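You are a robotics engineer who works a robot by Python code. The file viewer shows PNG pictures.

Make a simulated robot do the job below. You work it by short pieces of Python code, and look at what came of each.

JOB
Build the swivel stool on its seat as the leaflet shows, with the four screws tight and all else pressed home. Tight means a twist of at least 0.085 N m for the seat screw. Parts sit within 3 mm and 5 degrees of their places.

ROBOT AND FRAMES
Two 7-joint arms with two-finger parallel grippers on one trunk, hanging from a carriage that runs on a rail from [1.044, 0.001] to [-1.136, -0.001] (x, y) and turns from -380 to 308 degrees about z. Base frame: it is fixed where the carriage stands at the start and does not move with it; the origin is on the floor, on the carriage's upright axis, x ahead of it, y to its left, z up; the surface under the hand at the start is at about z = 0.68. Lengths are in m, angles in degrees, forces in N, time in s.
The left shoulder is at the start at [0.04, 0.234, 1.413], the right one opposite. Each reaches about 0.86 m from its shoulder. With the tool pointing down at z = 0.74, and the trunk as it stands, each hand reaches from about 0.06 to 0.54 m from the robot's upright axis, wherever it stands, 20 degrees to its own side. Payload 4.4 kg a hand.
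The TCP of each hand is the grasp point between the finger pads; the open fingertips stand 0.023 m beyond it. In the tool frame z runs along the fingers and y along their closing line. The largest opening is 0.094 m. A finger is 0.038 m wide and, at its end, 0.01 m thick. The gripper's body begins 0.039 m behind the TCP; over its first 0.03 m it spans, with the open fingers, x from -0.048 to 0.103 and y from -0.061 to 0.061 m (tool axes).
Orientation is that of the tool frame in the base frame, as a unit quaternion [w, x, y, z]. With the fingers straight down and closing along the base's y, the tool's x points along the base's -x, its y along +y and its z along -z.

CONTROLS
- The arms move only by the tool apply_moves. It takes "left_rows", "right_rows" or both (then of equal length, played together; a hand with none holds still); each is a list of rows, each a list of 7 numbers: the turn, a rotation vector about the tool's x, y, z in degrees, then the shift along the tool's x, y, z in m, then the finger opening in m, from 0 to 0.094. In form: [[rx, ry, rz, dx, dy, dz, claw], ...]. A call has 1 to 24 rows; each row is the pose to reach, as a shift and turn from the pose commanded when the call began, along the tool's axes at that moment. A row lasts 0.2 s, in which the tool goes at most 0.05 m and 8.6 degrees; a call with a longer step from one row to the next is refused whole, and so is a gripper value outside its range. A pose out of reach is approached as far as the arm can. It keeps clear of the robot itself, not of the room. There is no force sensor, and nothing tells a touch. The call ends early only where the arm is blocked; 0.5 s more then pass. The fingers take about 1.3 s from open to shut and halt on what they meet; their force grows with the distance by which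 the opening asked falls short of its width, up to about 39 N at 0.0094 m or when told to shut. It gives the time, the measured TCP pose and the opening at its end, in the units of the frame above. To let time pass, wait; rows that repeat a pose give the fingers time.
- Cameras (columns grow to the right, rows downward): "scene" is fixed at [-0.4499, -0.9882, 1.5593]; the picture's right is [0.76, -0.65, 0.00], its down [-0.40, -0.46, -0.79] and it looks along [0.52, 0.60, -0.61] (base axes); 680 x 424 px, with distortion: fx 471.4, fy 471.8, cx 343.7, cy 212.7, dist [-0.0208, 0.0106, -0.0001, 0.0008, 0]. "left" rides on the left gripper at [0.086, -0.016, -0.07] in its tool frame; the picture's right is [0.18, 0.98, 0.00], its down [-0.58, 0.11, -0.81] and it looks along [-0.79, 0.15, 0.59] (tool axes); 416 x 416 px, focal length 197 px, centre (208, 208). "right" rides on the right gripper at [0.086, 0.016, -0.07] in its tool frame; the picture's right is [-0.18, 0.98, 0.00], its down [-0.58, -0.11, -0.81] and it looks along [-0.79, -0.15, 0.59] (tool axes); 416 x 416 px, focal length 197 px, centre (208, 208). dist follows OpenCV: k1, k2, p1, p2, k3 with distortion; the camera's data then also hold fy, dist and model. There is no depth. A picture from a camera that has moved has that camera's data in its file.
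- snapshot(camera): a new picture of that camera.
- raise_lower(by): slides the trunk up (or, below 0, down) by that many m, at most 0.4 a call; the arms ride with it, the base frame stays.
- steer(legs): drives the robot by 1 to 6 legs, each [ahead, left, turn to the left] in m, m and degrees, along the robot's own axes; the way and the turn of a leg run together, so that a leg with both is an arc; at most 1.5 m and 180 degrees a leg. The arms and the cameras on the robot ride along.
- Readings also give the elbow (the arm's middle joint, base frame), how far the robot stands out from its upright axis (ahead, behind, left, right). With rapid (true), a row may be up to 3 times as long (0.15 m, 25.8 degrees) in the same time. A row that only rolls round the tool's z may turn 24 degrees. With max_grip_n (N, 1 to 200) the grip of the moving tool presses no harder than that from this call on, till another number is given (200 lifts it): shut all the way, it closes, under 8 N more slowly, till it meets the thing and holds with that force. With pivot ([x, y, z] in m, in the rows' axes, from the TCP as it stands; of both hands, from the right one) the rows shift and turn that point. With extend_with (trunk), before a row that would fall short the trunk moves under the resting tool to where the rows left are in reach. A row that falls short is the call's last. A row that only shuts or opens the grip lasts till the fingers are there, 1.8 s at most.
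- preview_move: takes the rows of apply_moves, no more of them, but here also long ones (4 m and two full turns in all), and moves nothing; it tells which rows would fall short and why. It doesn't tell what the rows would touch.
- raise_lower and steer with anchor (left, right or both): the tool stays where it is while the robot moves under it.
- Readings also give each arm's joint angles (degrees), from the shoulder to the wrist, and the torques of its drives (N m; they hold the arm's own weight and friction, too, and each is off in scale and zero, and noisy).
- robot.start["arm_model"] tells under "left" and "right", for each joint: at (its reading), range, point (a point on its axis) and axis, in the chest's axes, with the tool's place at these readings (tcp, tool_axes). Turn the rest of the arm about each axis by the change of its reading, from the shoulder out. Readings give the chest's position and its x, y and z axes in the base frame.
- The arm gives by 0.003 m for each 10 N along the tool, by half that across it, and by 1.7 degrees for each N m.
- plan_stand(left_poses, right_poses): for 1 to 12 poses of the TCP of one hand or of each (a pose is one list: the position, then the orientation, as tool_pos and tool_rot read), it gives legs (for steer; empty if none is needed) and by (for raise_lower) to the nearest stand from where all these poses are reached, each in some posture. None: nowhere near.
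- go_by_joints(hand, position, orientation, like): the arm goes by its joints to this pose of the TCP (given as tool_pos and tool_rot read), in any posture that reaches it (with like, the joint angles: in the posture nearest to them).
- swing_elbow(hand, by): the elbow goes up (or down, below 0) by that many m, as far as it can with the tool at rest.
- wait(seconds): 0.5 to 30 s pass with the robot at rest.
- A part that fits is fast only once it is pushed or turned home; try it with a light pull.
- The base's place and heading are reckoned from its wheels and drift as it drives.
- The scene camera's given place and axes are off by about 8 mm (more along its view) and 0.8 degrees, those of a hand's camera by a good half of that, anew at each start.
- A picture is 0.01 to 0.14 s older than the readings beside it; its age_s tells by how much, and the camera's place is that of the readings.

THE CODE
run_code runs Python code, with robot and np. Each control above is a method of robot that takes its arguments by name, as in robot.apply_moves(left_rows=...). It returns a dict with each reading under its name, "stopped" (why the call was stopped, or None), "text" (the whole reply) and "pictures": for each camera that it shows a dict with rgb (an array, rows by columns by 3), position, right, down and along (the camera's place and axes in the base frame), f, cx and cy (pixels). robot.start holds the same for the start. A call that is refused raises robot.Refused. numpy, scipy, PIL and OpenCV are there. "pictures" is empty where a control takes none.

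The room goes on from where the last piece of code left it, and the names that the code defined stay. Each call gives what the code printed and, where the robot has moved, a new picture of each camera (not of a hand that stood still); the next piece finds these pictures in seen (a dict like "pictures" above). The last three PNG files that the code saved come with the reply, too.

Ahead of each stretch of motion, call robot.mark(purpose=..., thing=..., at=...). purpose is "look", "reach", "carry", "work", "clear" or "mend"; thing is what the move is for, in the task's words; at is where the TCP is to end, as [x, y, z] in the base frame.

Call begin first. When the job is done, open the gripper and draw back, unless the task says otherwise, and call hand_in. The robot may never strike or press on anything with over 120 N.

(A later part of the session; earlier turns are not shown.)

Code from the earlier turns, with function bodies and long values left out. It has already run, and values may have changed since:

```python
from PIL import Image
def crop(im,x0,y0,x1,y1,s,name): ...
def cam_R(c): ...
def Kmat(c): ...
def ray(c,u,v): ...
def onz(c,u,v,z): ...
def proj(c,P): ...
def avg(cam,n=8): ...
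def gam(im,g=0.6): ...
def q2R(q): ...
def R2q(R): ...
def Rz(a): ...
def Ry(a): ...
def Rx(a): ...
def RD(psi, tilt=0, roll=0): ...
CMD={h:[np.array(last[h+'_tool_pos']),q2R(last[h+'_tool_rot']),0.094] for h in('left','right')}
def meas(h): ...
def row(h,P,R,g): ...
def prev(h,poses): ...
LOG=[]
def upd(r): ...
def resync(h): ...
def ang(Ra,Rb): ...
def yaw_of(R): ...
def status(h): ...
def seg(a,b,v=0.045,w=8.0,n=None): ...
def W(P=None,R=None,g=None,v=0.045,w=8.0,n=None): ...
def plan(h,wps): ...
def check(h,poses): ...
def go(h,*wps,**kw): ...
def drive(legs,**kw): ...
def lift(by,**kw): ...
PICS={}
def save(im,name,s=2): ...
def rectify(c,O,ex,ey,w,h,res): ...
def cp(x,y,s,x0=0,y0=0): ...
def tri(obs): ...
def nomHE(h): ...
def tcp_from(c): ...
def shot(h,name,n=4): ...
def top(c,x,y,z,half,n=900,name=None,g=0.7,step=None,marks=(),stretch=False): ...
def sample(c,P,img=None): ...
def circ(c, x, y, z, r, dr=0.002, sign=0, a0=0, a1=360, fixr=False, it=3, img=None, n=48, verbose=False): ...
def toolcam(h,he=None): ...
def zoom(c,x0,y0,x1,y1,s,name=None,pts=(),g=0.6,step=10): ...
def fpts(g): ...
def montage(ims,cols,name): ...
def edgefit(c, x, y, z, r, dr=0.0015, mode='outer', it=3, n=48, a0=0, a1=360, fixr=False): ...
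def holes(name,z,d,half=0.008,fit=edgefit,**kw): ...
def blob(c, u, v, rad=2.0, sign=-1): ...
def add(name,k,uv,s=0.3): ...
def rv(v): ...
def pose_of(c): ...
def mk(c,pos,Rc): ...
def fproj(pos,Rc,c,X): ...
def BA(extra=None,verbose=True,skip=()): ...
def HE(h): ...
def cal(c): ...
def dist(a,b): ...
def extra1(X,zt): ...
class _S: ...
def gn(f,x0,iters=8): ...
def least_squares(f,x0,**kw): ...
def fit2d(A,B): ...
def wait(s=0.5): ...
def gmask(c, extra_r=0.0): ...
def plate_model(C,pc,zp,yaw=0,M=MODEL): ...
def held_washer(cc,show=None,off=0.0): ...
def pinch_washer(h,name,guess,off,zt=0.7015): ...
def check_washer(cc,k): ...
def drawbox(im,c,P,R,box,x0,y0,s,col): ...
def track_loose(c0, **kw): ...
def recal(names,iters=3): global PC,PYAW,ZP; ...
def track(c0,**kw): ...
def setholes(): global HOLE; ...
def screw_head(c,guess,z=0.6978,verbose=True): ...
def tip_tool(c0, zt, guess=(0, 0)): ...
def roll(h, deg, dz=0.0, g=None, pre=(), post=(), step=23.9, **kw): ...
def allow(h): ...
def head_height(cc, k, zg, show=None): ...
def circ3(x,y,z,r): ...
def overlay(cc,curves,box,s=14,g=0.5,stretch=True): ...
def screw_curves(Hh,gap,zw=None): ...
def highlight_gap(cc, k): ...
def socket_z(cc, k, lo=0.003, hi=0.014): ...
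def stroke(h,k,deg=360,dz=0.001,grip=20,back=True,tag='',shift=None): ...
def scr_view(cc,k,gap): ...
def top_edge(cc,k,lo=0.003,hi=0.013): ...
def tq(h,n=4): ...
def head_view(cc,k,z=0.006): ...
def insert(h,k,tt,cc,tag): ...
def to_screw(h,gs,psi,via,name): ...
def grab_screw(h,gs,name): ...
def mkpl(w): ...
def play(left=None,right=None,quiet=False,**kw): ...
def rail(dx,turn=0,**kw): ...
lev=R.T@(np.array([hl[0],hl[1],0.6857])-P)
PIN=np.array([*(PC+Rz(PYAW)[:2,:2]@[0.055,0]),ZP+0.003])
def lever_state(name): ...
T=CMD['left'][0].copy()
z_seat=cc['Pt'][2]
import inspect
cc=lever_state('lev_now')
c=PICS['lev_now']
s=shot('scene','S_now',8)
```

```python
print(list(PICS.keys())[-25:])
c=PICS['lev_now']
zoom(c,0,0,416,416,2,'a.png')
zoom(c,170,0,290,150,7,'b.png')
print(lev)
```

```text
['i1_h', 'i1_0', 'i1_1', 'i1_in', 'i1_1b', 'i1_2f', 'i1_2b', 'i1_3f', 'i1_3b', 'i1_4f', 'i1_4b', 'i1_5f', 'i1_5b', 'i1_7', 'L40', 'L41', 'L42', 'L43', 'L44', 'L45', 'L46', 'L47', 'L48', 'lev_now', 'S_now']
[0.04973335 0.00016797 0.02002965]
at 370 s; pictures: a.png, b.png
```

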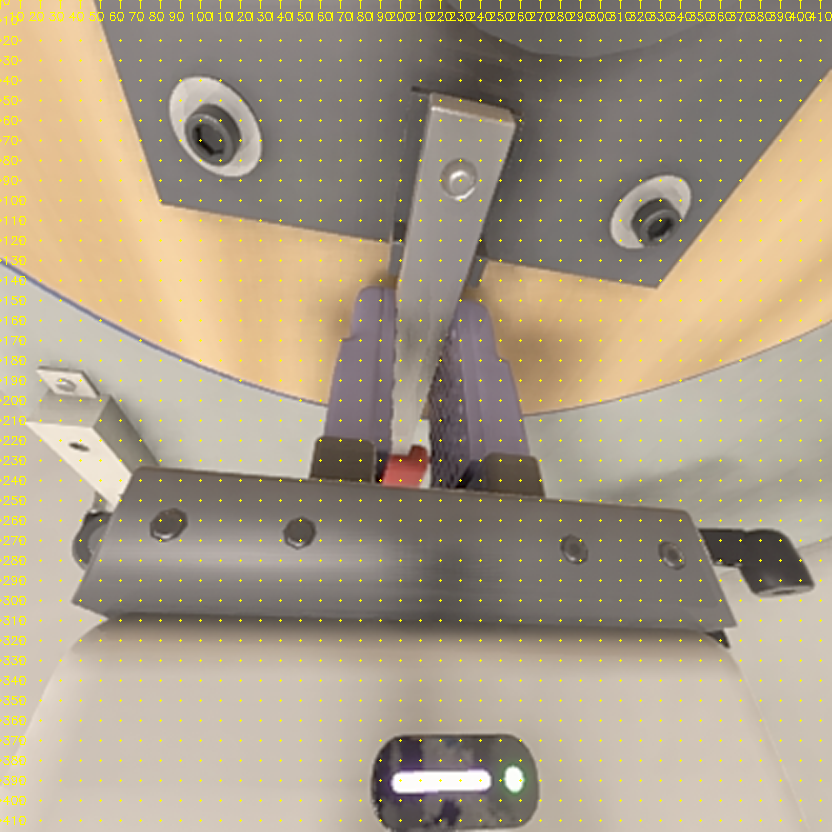

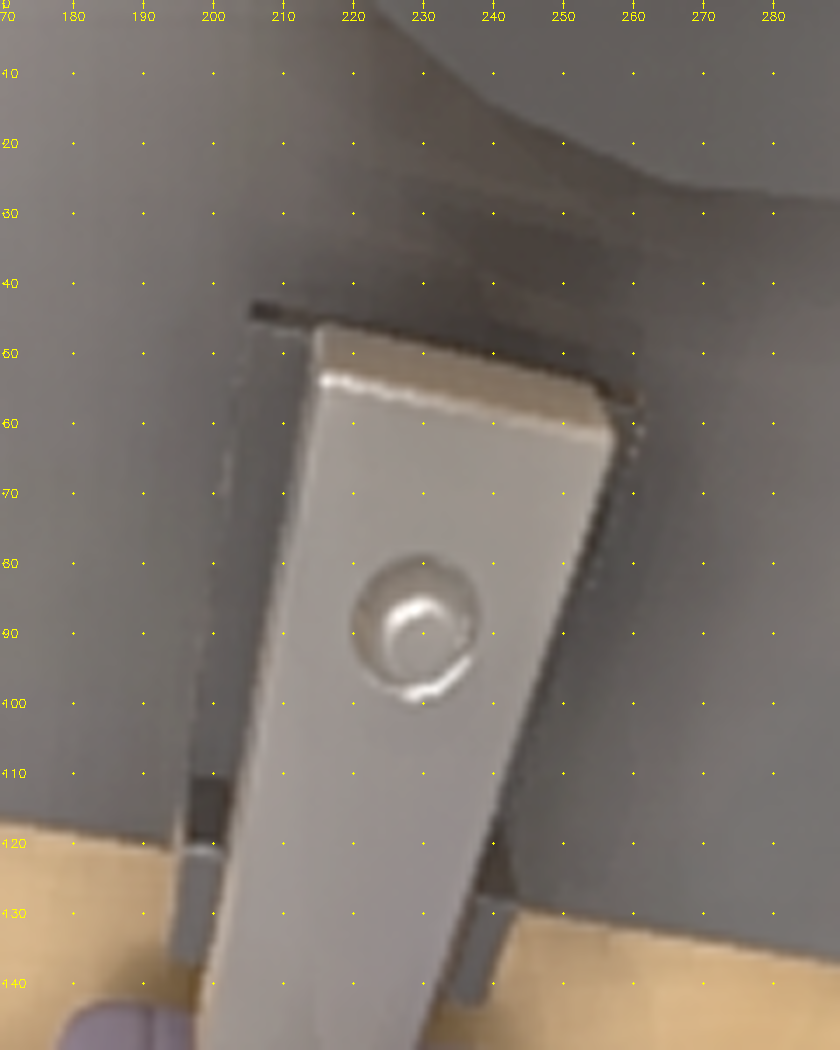

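```python
ims=[]
for n in ['L43','L44','L45','L46','L47','L48']:
    c=PICS[n]; print(n,c['Pc'].round(4),c['P'].round(4))
    im=Image.fromarray(np.clip(c['rgb'],0,255).astype(np.uint8)).crop((170,10,290,170)).resize((480,640),Image.BICUBIC); ims.append(im)
M=Image.new('RGB',(480*3,640*2))
for i,im in enumerate(ims): M.paste(im,((i%3)*480,(i//3)*640))
M.save('a.png')
for l in LOG[-8:]: print({k:l[k] for k in l if k in('t','left_tool_pos','left_joint torques')} if isinstance(l,dict) else l)
```

```text
L43 [ 0.0049 -0.2406  0.7045] [ 0.0054 -0.2391  0.7054]
L44 [ 0.4491 -0.1711  0.7828] [ 0.4496 -0.1702  0.782 ]
L45 [ 0.4489 -0.1722  0.7793] [ 0.4493 -0.1711  0.7786]
L46 [ 0.4495 -0.1726  0.7641] [ 0.4503 -0.1701  0.767 ]
L47 [ 0.4495 -0.1726  0.7591] [ 0.4503 -0.1702  0.7669]
L48 [ 0.4495 -0.1719  0.7708] [ 0.4492 -0.1717  0.7704]
{'t': 359.4, 'left_tool_pos': [0.0084, -0.2396, 0.7633], 'left_joint torques': [9.92, -7.06, 6.16, 4.26, 0.07, 0.08, 0.02]}
{'t': 360.6, 'left_tool_pos': [0.0057, -0.239, 0.7051], 'left_joint torques': [9.31, -7.88, 4.19, 4.95, -0.06, 0.15, 0.0]}
{'t': 361.8, 'left_tool_pos': [0.0054, -0.2391, 0.7054], 'left_joint torques': [8.3, -8.24, 4.6, 4.53, 0.13, 0.15, -0.02]}
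{'t': 365.7, 'left_tool_pos': [0.4496, -0.1702, 0.782], 'left_joint torques': [6.86, 11.5, 6.54, 2.57, -0.08, 0.13, 0.02]}
{'t': 366.1, 'left_tool_pos': [0.4493, -0.1711, 0.7786], 'left_joint torques': [7.2, 12.26, 5.95, 2.96, -0.12, 0.17, 0.12]}
{'t': 367.6, 'left_tool_pos': [0.4503, -0.1701, 0.767], 'left_joint torques': [6.84, 10.91, 6.13, 0.47, -0.02, 0.35, -0.12]}
{'t': 368.3, 'left_tool_pos': [0.4503, -0.1702, 0.7669], 'left_joint torques': [4.86, 8.11, 4.94, -2.89, -0.84, 0.54, 0.04]}
{'t': 369.5, 'left_tool_pos': [0.4492, -0.1717, 0.7704], 'left_joint torques': [7.48, 11.4, 6.67, 3.02, 0.06, 0.35, 0.04]}
at 370 s; pictures: a.png
```

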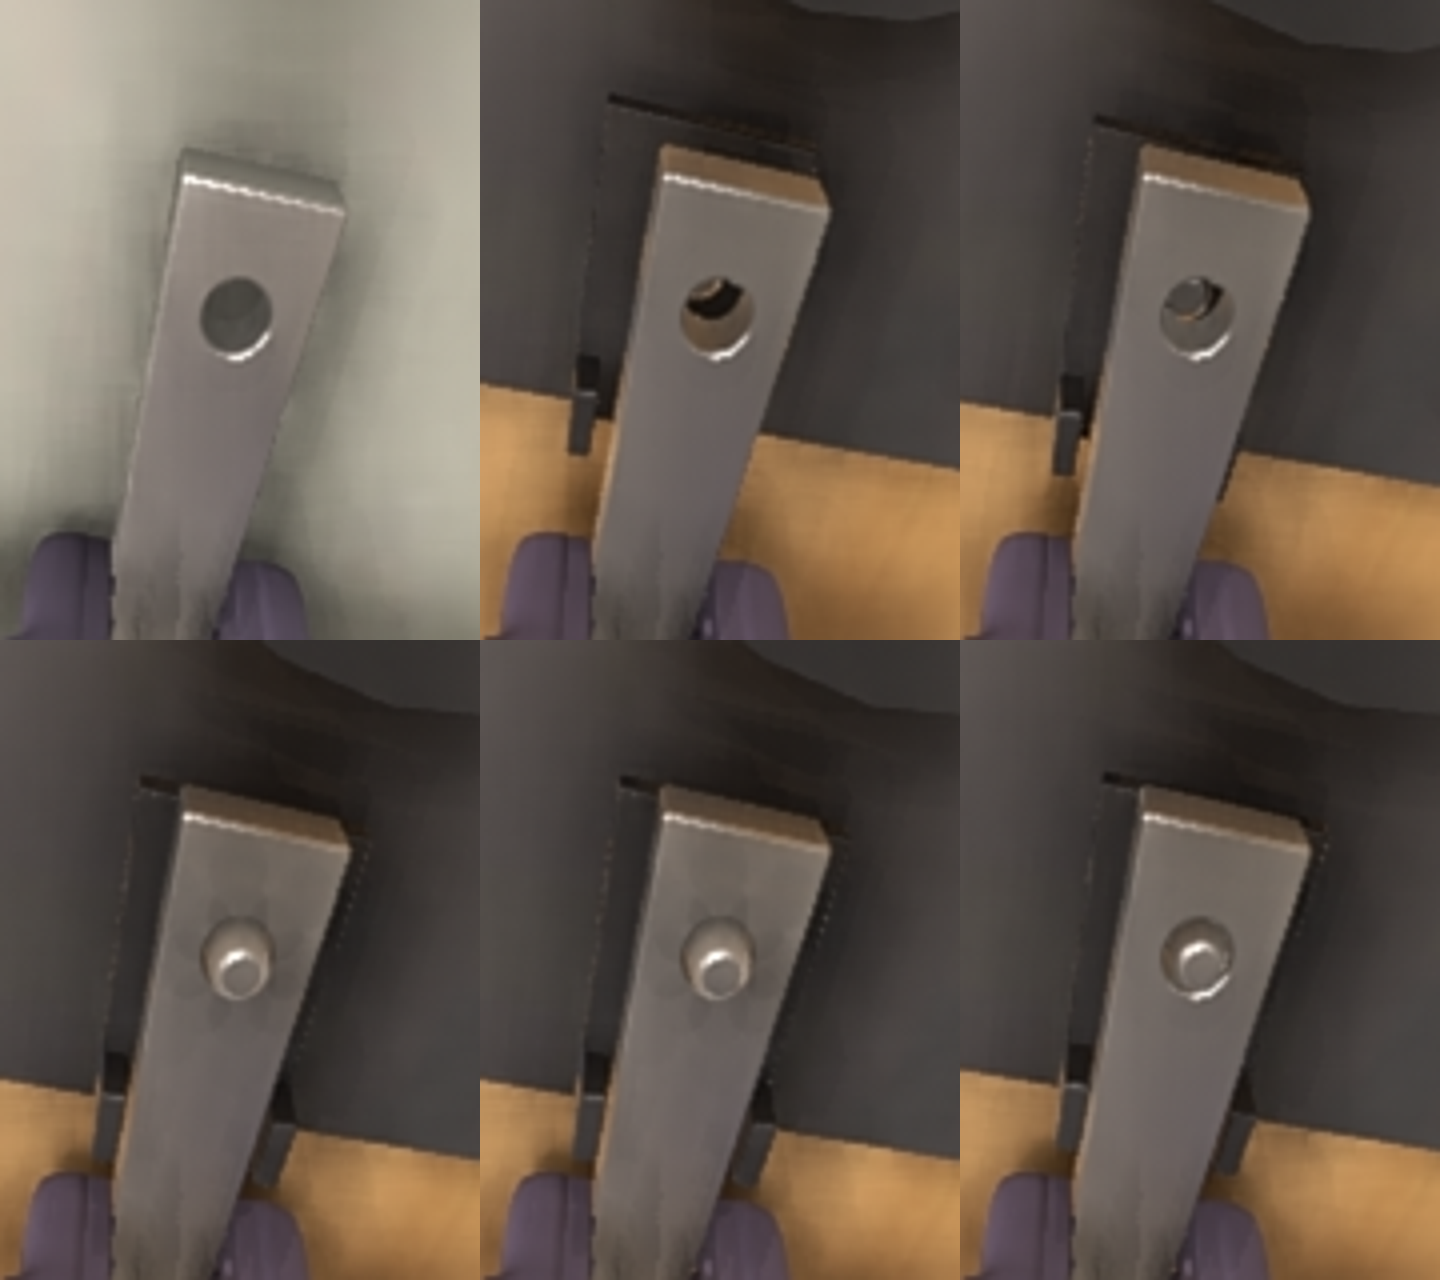

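```python
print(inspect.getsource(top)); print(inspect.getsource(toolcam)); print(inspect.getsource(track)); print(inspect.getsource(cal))
c44=track(PICS['L44'],extra_r=0.012); hw=c44['Pt']+c44['Rt']@lev; print(hw)
top(c44,hw[0],hw[1],hw[2],0.016,900,'a.png',stretch=True,step=0.002)
print('cam',c44['position'])
c47=track(PICS['L47'],extra_r=0.012); print('cam',c47['position'], c47['Pt']+c47['Rt']@lev)
top(c44,PIN[0]+0.01,PIN[1],PIN[2],0.03,900,'b.png',stretch=True,step=0.005)
```

```text
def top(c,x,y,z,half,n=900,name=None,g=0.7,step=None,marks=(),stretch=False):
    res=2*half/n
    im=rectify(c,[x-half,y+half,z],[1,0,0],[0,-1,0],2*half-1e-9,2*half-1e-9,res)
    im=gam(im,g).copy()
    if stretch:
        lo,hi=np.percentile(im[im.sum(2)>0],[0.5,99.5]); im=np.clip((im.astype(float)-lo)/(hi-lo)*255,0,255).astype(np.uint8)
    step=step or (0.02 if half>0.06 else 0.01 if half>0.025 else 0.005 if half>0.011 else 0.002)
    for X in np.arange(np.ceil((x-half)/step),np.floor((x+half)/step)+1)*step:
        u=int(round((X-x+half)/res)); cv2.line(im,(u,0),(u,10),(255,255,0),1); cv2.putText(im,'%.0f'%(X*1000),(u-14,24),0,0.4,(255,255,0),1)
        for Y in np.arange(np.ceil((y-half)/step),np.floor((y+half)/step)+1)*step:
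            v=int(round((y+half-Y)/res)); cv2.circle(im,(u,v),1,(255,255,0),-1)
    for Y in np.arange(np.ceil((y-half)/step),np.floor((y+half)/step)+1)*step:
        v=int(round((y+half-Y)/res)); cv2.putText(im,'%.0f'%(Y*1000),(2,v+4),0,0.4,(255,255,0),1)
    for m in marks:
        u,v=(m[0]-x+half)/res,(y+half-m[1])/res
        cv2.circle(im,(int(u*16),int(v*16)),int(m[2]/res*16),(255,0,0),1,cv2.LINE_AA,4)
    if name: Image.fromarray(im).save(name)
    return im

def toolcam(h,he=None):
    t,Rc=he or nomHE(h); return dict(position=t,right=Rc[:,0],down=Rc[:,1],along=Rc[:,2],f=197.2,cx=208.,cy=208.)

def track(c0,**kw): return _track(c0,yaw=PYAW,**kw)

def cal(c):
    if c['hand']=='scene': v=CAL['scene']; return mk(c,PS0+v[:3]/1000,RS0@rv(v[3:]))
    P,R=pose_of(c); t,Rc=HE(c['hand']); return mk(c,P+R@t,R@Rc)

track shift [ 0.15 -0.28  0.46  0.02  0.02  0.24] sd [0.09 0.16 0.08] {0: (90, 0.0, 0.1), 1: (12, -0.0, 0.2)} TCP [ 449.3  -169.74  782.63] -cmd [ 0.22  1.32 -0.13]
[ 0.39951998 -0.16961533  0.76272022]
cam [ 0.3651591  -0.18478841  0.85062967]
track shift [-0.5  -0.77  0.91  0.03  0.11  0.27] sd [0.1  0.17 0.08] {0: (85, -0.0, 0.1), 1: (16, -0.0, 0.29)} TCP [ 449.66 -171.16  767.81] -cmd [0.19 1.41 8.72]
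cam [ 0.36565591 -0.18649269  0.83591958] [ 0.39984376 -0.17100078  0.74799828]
at 370 s; pictures: a.png, b.png
```

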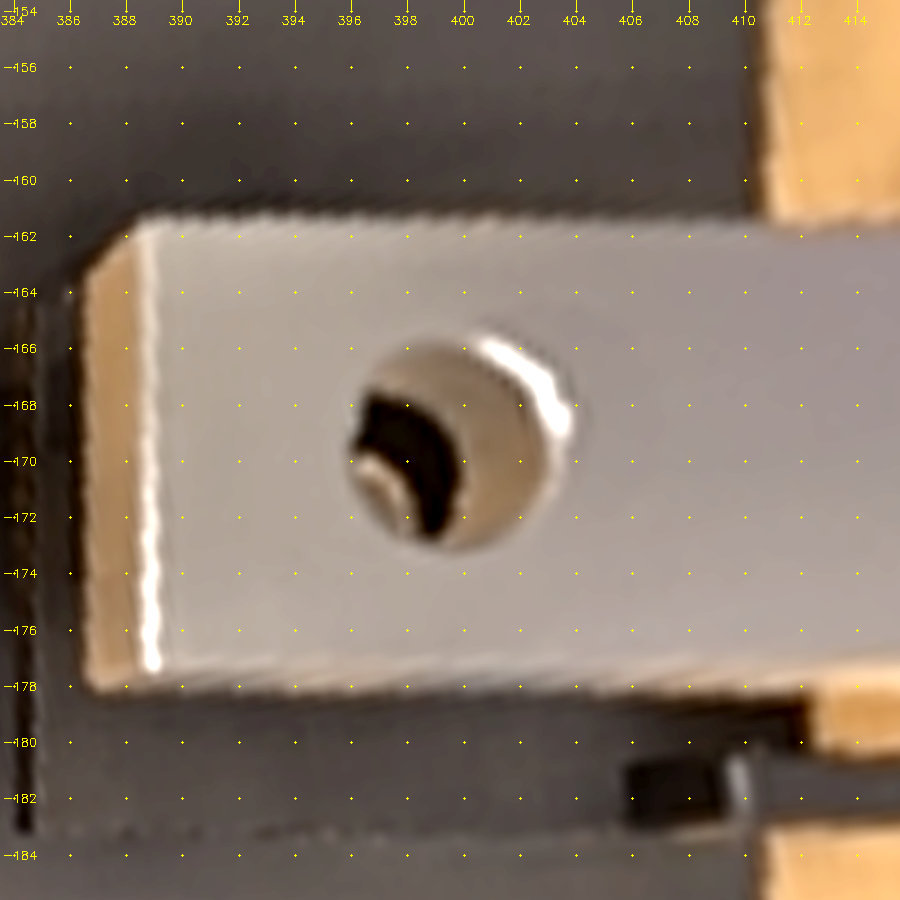

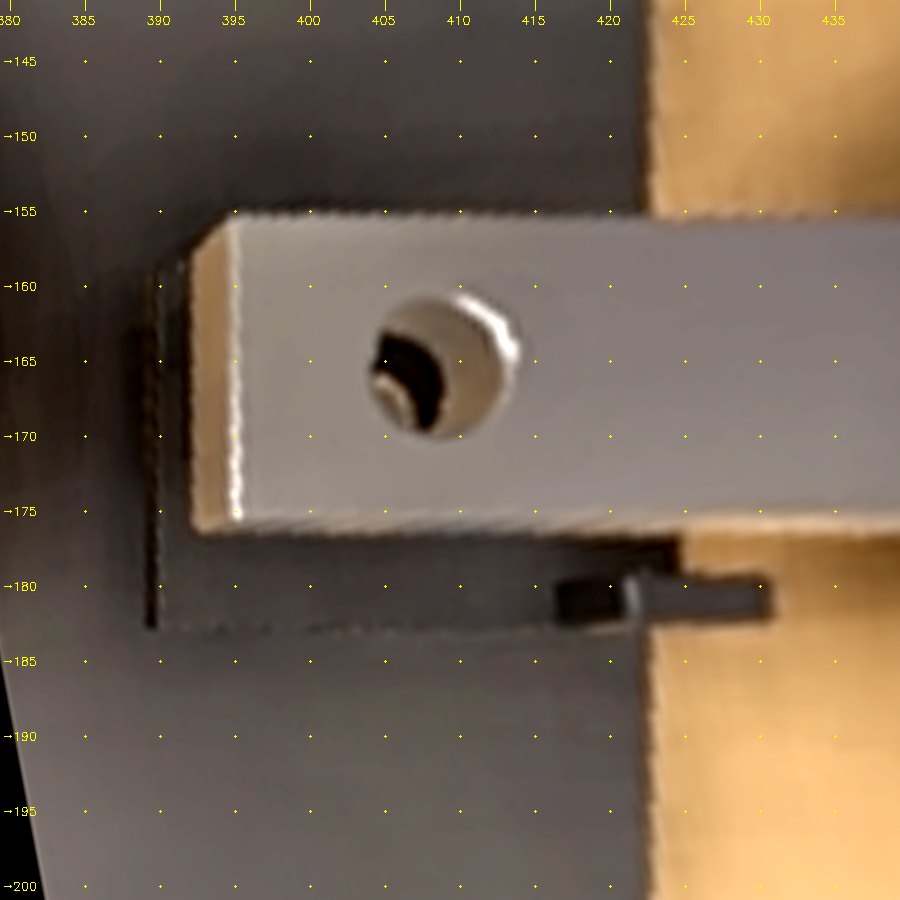

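```python
P0,R0l,_=CMD['left']; P0=P0.copy()
robot.mark(purpose='mend',thing='lever',at=[P0[0],P0[1],z_seat])
go('left',W([P0[0],P0[1],z_seat+0.024],n=2))
cc=lever_state('L49')
hw=cc['Pt']+cc['Rt']@lev; d=PIN[:2]-hw[:2]; print('corr',d*1000)
P1=CMD['left'][0].copy()
if np.linalg.norm(d)<0.002:
    P1[:2]+=d*0.7
    robot.mark(purpose='work',thing='lever',at=[P1[0],P1[1],z_seat])
    go('left',W([P1[0],P1[1],z_seat+0.013],n=1),W([P1[0],P1[1],z_seat+0.001],n=3))
    cc=lever_state('L50')
    zoom(PICS['L50'],170,0,290,150,5,'a.png')
```

```text
left t 370.8 P [ 0.4499 -0.1721  0.7936] err mm [ 0.4 -0.2  1.8] rot err [ 0.11  0.11 -0.29] g 0.015
   q [10.7, 58.5, -72.0, 95.0, 37.3, -46.2, 131.9] tau [7.09, 11.05, 6.28, 2.86, 0.06, 0.12, -0.02] elbow [0.5833, 0.0015, 1.198]
L49 cam-derived TCP - cmd [-1.9  0.   1.1] [ 0.09  0.14 -0.11]
track shift [-0.25  0.16 -0.6   0.01  0.04  0.23] sd [0.14 0.16 0.11] {0: (89, -0.0, 0.1), 1: (12, 0.1, 0.2)} TCP [ 448.36 -171.47  792.6 ] -cmd [-1.12  0.4   0.79]
hole-pin (if fixed in the grip) [-0.79 -0.4  32.99]
end edge height 5.999999999999995
corr [0.7872143  0.40471678]
left t 371.9 P [ 0.4507 -0.1707  0.7674] err mm [ 0.7  0.9 -1.4] rot err [ 0.11  0.23 -0.29] g 0.015
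   q [10.4, 55.8, -72.2, 89.7, 37.9, -43.7, 129.8] tau [7.55, 12.75, 6.35, 1.92, -0.26, -0.16, 0.03] elbow [0.5692, -0.0023, 1.1817]
L50 cam-derived TCP - cmd [-0.1  1.6 -0.4] [ 0.12  0.31 -0.14]
track shift [-0.09 -0.95  1.29  0.01  0.07  0.24] sd [0.1  0.14 0.08] {0: (86, 0.0, 0.1), 1: (15, -0.01, 0.3)} TCP [ 450.09 -170.91  769.07] -cmd [0.06 0.68 0.26]
hole-pin (if fixed in the grip) [0.88 0.17 9.61]
end edge height 12.199999999999985
at 372 s; pictures: scene, a.png
```

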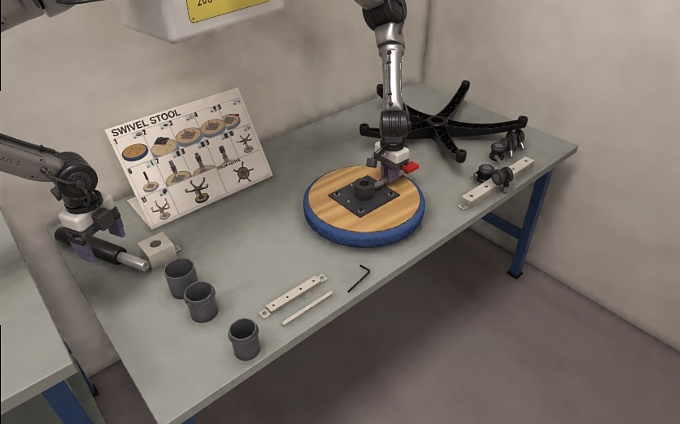

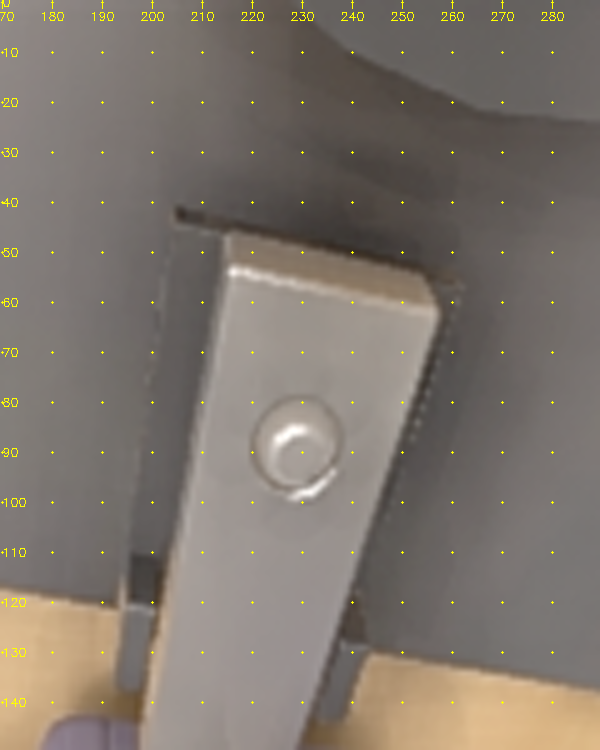

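```python
P1=CMD['left'][0].copy(); P1[0]-=0.0004
robot.mark(purpose='work',thing='lever',at=[P1[0],P1[1],z_seat])
go('left',W([P1[0],P1[1],z_seat-0.015],n=4))
cc=lever_state('L51')
zoom(PICS['L51'],170,0,290,170,5,'a.png')
```

```text
left t 373.1 P [ 0.4506 -0.1715  0.7626] err mm [1.  0.1 9.8] rot err [ 0.11  0.34 -0.17] g 0.0151
   q [10.3, 54.9, -72.0, 88.2, 38.2, -43.2, 129.0] tau [4.87, 8.76, 4.46, -4.94, -1.02, 0.24, 0.0] elbow [0.5676, -0.001, 1.1778]
L51 cam-derived TCP - cmd [-0.3  0.5 10.2] [ 0.16  0.32 -0.12]
track shift [ 0.8  -0.21  1.03  0.07  0.17  0.15] sd [0.11 0.27 0.09] {0: (83, -0.0, 0.1), 1: (16, -0.06, 0.33)} TCP [ 450.51 -171.2   763.63] -cmd [ 0.89  0.38 10.82]
hole-pin (if fixed in the grip) [ 1.25 -0.08  4.31]
end edge height 9.499999999999988
at 373 s; pictures: scene, left, a.png
```

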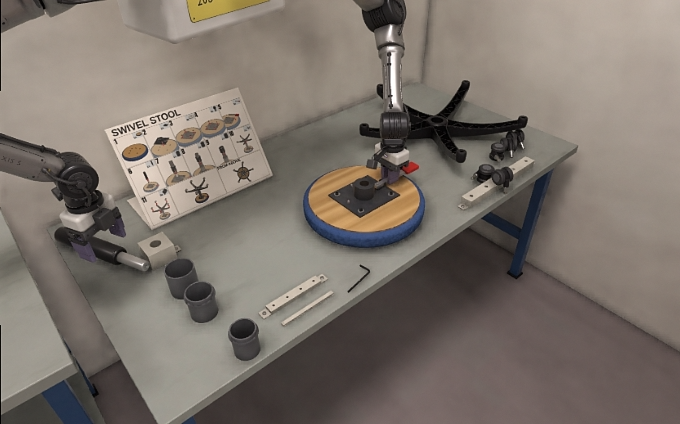

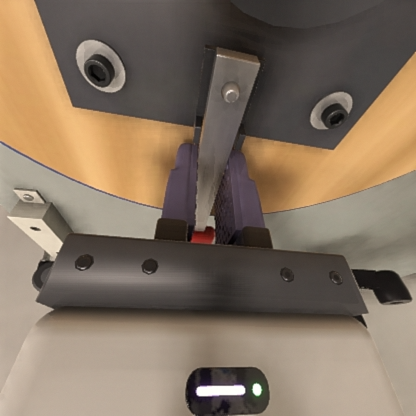

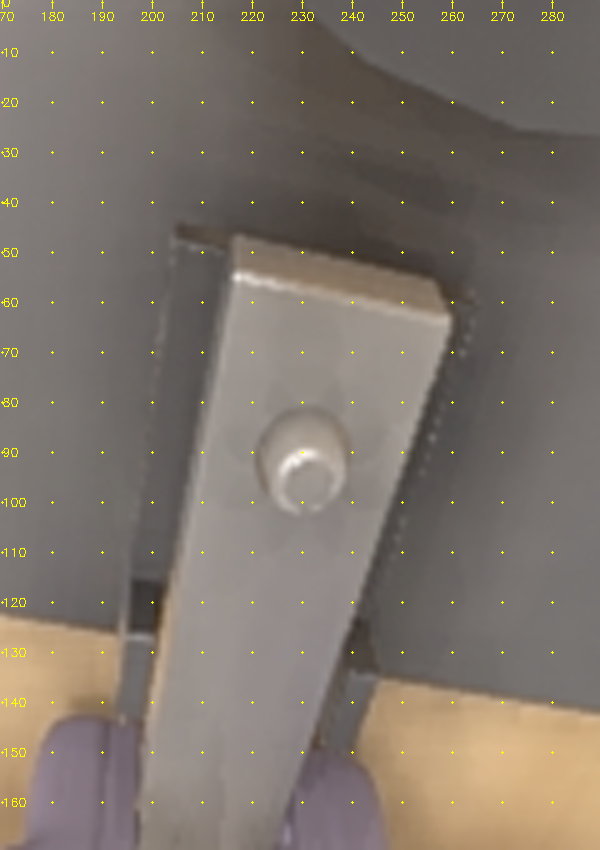

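```python
c51=cc
ims=[top(c,PIN[0],PIN[1],0.748,0.014,600,None,stretch=True,step=0.002,marks=[(PIN[0],PIN[1],0.00365)]) for c in (c47,c51)]
Image.fromarray(np.hstack(ims)).save('a.png'); print(c47['position'],c51['position'])
ims=[top(c,PIN[0]+0.02,PIN[1],0.748,0.035,600,None,stretch=True,step=0.005) for c in (c47,c51)]
Image.fromarray(np.hstack(ims)).save('b.png')
s=shot('scene','S_now2',8)
a=zoom(PICS['S_now'],350,150,430,200,9,None); b=zoom(s,350,150,430,200,9,None)
try: Image.fromarray(np.vstack([np.array(a),np.array(b)])).save('c.png')
except Exception as e: print(e)
```

```text
[ 0.36565591 -0.18649269  0.83591958] [ 0.36679836 -0.18644927  0.83211836]
at 373 s; pictures: a.png, b.png, c.png
```

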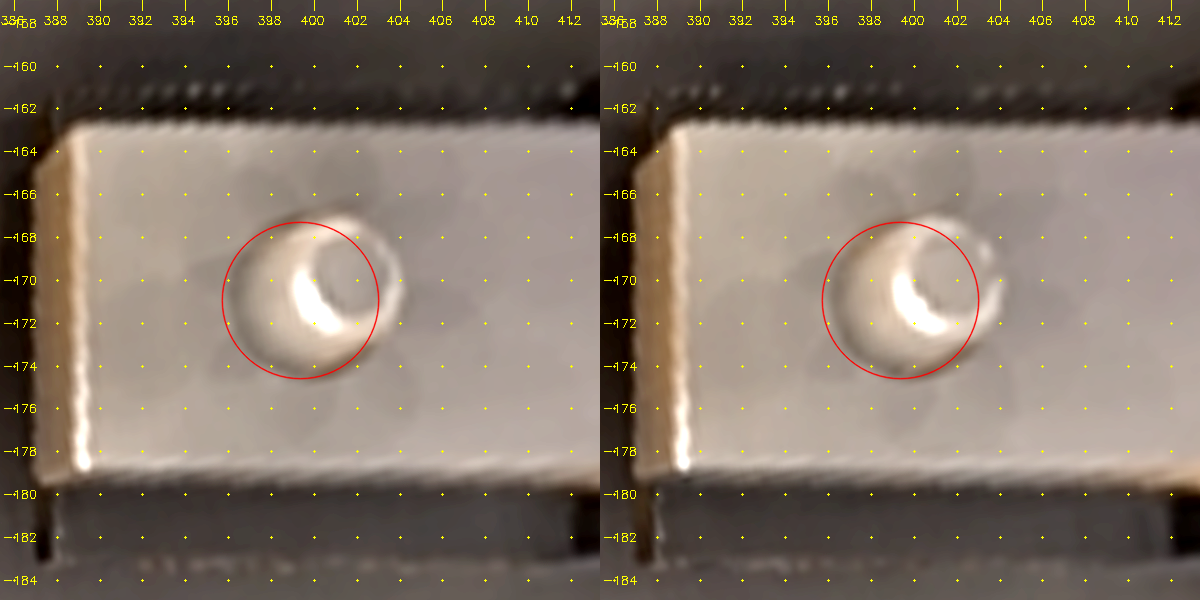

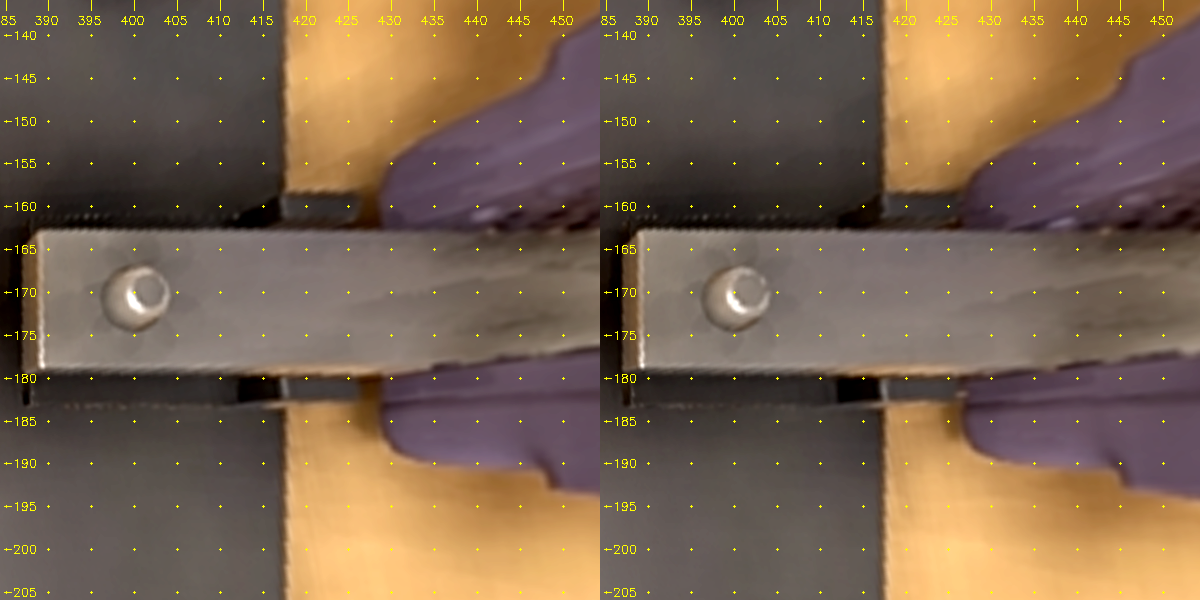

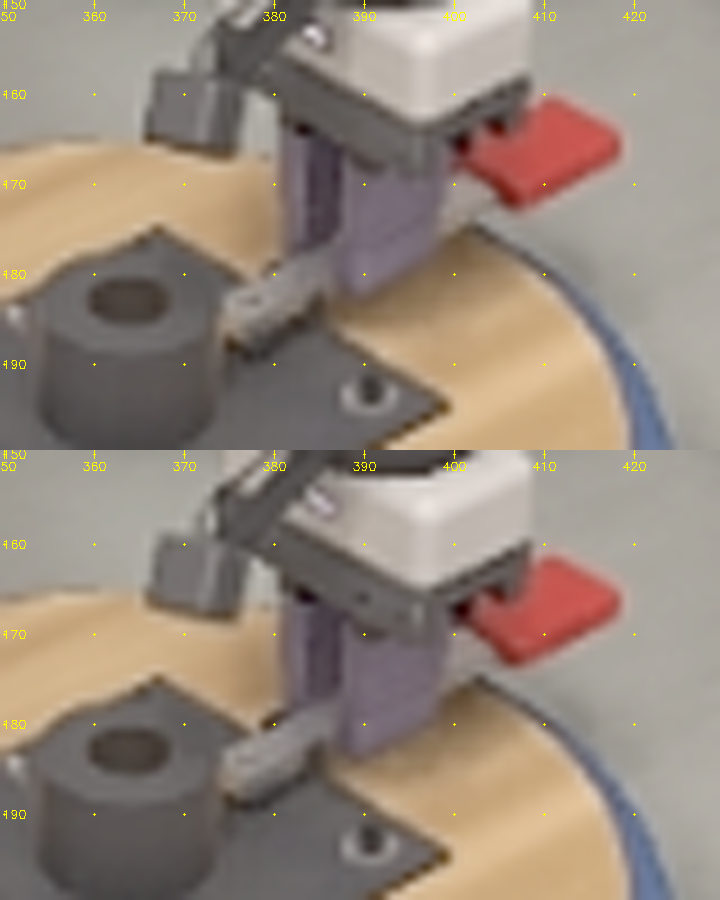

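```python
P1=CMD['left'][0].copy(); z2=c51['Pt'][2]
robot.mark(purpose='work',thing='lever',at=[P1[0],P1[1],z2+0.003])
go('left',W([P1[0]+0.0004,P1[1],z2+0.003],n=3))
c52=lever_state('L52')
ims=[top(c,PIN[0],PIN[1],0.748,0.014,600,None,stretch=True,step=0.002,marks=[(PIN[0],PIN[1],0.00365)]) for c in (c51,c52)]
Image.fromarray(np.hstack(ims)).save('a.png')
```

```text
left t 374.0 P [ 0.4504 -0.1707  0.7664] err mm [ 0.4  0.9 -0.2] rot err [ 0.11  0.   -0.29] g 0.0152
   q [11.2, 55.8, -73.4, 89.2, 37.8, -43.2, 130.4] tau [6.94, 13.15, 6.43, 1.51, -0.22, -0.06, -0.04] elbow [0.5701, -0.0054, 1.1828]
L52 cam-derived TCP - cmd [ 0.8 -0.2 -0.2] [-0.08  0.16 -0.13]
track shift [ 0.46 -0.19 -0.    0.04  0.14  0.21] sd [0.09 0.2  0.09] {0: (83, 0.0, 0.1), 1: (14, -0.07, 0.32)} TCP [ 450.86 -171.08  766.23] -cmd [ 0.84  0.5  -0.4 ]
hole-pin (if fixed in the grip) [ 1.7  -0.01  6.66]
end edge height 13.49999999999998
at 374 s; pictures: scene, a.png
```

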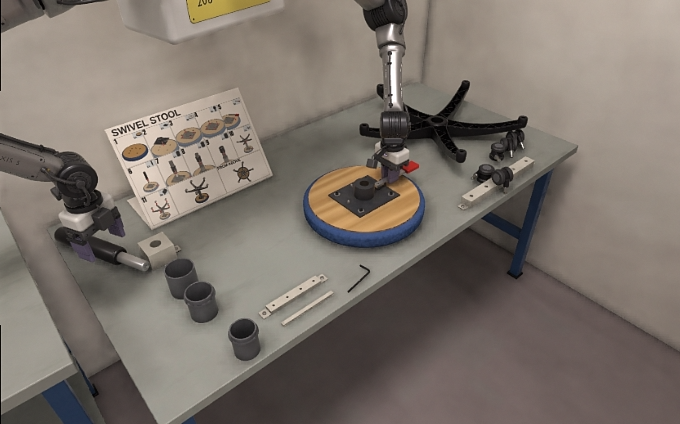

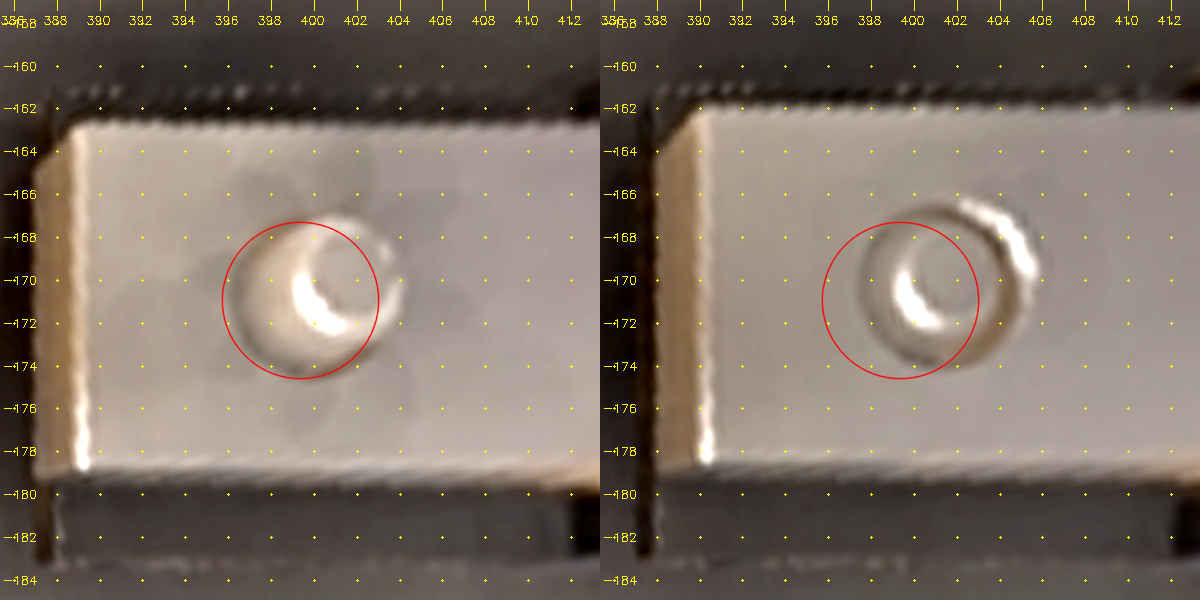

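```python
c=cal(PICS['L2'])
zoom(PICS['L2'],0,0,416,416,2,'a.png',step=50)
t=np.radians(35); up=np.array([0,np.sin(t),np.cos(t)])
O=np.array([-0.2,0.166,0.68])+up*0.33
im=rectify(c,O,[1,0,0],-up,0.47,0.34,0.0003); Image.fromarray(np.clip(im,0,255).astype(np.uint8)).save('b.png')
```

```text
at 374 s; pictures: a.png, b.png
```

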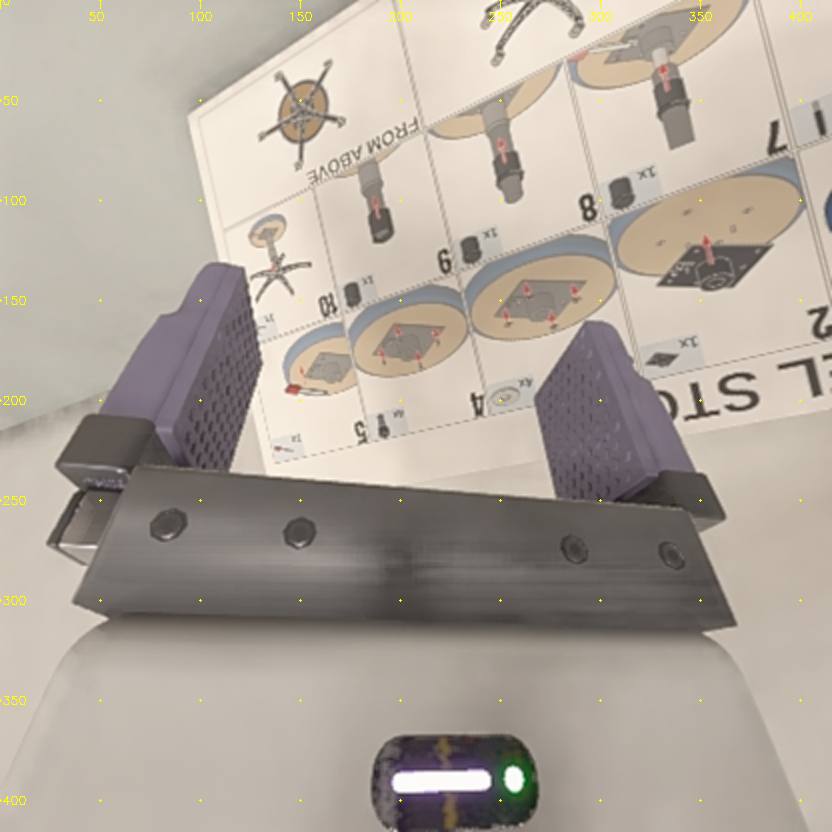

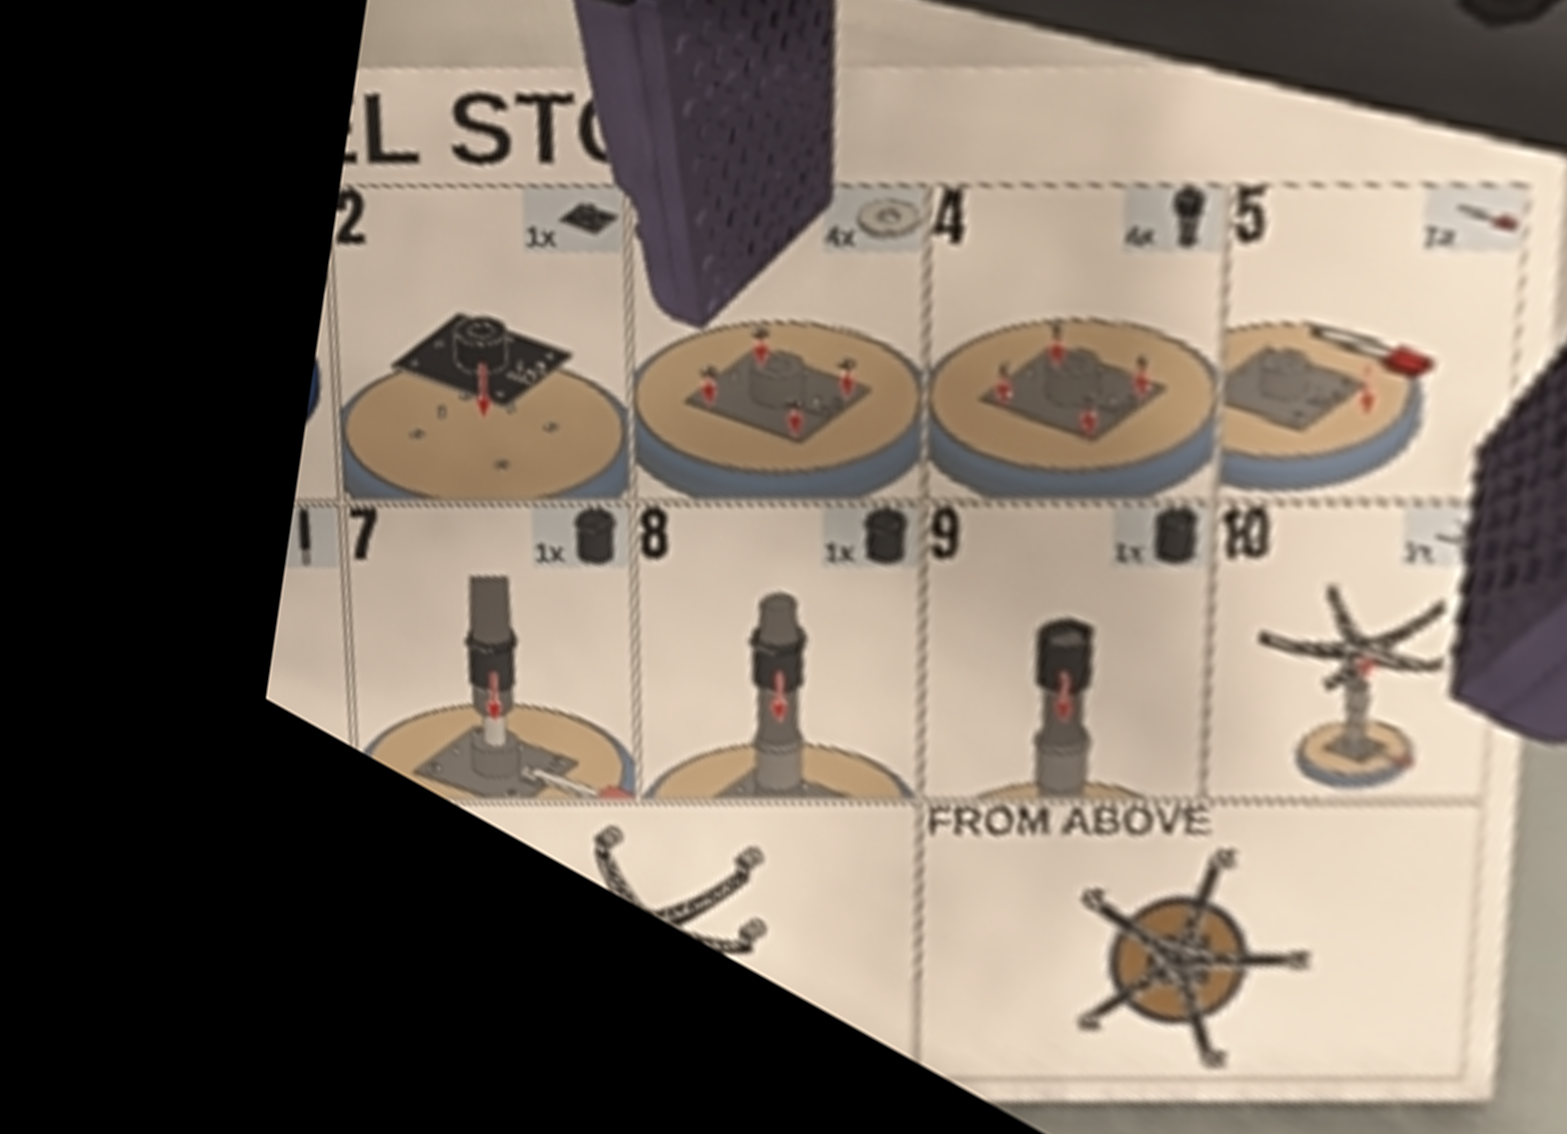

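```python
cs=cal(PICS['S_now2'])
def ony(c,u,v,y):
    d=ray(c,u,v); d=d[1] if isinstance(d,tuple) else d
    return c['position']+d*(y-c['position'][1])/d[1]
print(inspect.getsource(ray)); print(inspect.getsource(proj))
pts=[[x,-0.171+s*0.008,z] for x in(0.389,0.43,0.47,0.51,0.55,0.59) for s in(-1,1) for z in (0.748,)]
uv=[proj(cs,np.array(p)) for p in pts]
zoom(PICS['S_now2'],360,150,430,200,14,'a.png',pts=uv)
zoom(PICS['S1'],200,240,340,330,8,'b.png')
zoom(PICS['L41'],0,0,416,416,2,'c.png',step=50)
```

```text
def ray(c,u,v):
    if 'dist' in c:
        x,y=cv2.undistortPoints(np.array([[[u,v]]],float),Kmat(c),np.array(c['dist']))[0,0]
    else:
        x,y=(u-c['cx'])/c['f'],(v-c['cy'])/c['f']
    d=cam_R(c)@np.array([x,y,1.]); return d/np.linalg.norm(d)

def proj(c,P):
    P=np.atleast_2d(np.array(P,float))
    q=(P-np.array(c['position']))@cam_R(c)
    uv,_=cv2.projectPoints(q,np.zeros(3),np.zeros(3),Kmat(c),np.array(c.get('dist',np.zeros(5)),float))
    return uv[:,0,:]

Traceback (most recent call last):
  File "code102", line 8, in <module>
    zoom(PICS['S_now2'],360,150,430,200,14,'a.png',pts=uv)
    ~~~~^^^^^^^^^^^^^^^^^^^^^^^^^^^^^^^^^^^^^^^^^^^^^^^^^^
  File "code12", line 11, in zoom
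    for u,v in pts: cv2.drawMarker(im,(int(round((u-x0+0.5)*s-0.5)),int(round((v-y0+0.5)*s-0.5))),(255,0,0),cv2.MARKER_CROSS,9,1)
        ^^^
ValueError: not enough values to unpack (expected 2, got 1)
at 374 s; pictures: none, as the robot has not moved
```

```python
uv=proj(cs,np.array(pts))
zoom(PICS['S_now2'],360,150,430,200,14,'a.png',pts=uv)
zoom(PICS['S1'],200,240,340,330,8,'b.png')
zoom(PICS['L41'],0,0,416,416,2,'c.png',step=50)
```

```text
at 374 s; pictures: a.png, b.png, c.png
```

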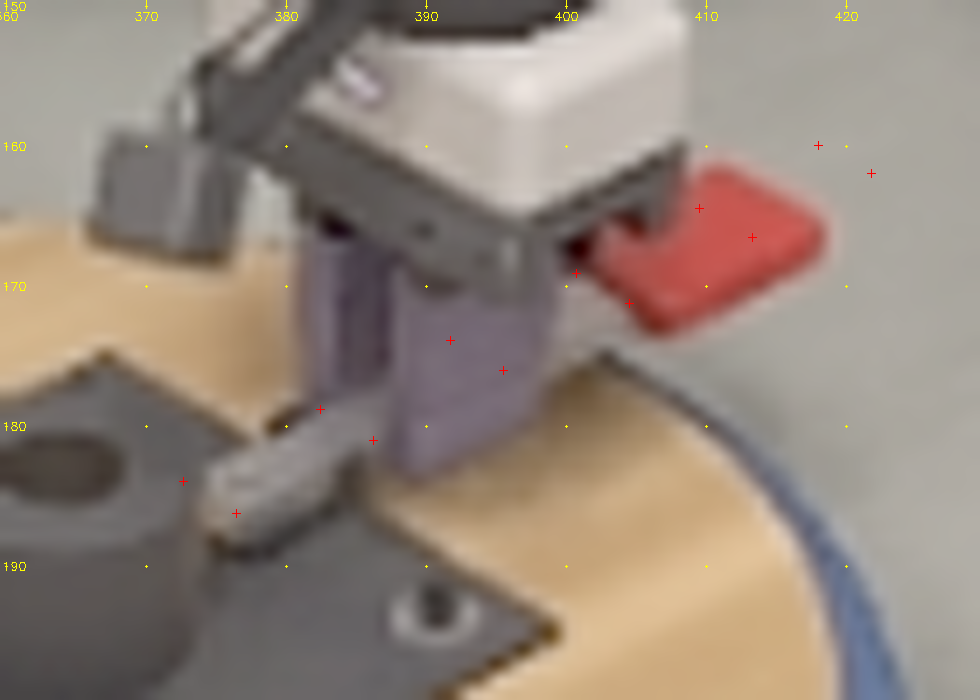

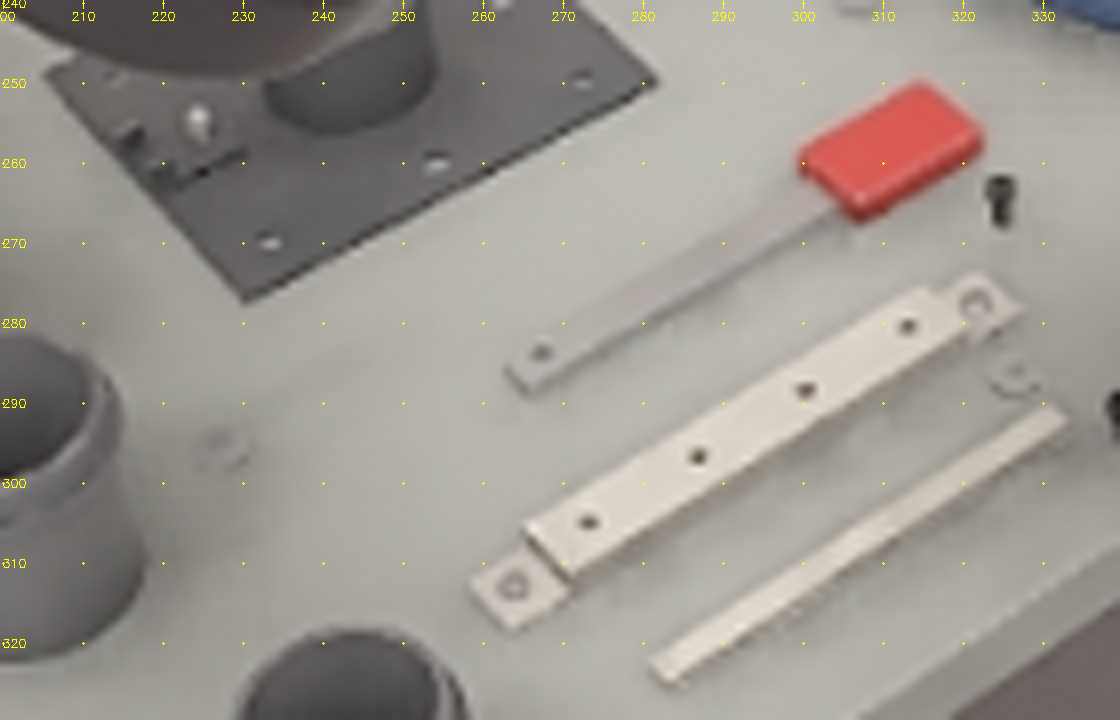

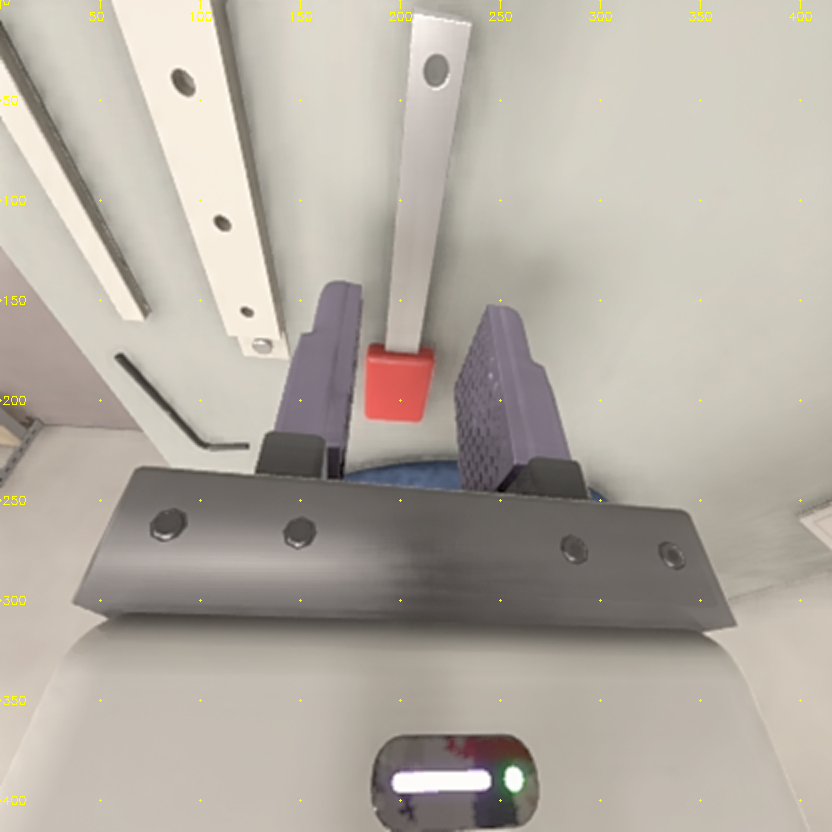

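```python
P1=CMD['left'][0].copy(); P1[0]-=0.0006
robot.mark(purpose='work',thing='lever',at=[P1[0],P1[1],z2])
go('left',W([P1[0],P1[1],z2-0.003],n=1),W([P1[0],P1[1],z2-0.0008],n=1),quiet=True)
robot.mark(purpose='clear',thing='lever',at=[P1[0],P1[1],z2+0.016])
go('left',W(g=0.026,n=1),W([P1[0],P1[1],z2+0.016],n=2))
c53=lever_state('L53')
ims=[top(c,PIN[0],PIN[1],0.748,0.014,600,None,stretch=True,step=0.002,marks=[(PIN[0],PIN[1],0.00365)]) for c in (c51,c53)]
Image.fromarray(np.hstack(ims)).save('a.png')
s=shot('scene','S_now3',8); zoom(s,360,150,430,200,14,'b.png',pts=uv)
zoom(PICS['L53'],130,0,330,260,4,'c.png')
```

```text
left t 376.2 P [ 0.4501 -0.1694  0.7787] err mm [ 0.7  2.2 -0.9] rot err [ 0.23  0.   -0.17] g 0.0258
   q [10.8, 57.4, -72.7, 92.6, 37.4, -44.9, 131.4] tau [6.93, 11.35, 6.53, 2.01, 0.0, 0.2, 0.0] elbow [0.5763, -0.0012, 1.1881]
L53 cam-derived TCP - cmd [-0.1  1.9  0.4] [ 0.08  0.21 -0.04]
track shift [-0.28 -0.14  1.25  0.02  0.11  0.15] sd [0.13 0.17 0.09] {0: (90, 0.0, 0.1), 1: (12, 0.05, 0.2)} TCP [ 449.27 -169.45  780.45] -cmd [-0.16  2.14  0.82]
hole-pin (if fixed in the grip) [ 0.11  1.64 20.87]
end edge height 9.199999999999989
at 376 s; pictures: scene, left, a.png, b.png, c.png
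```

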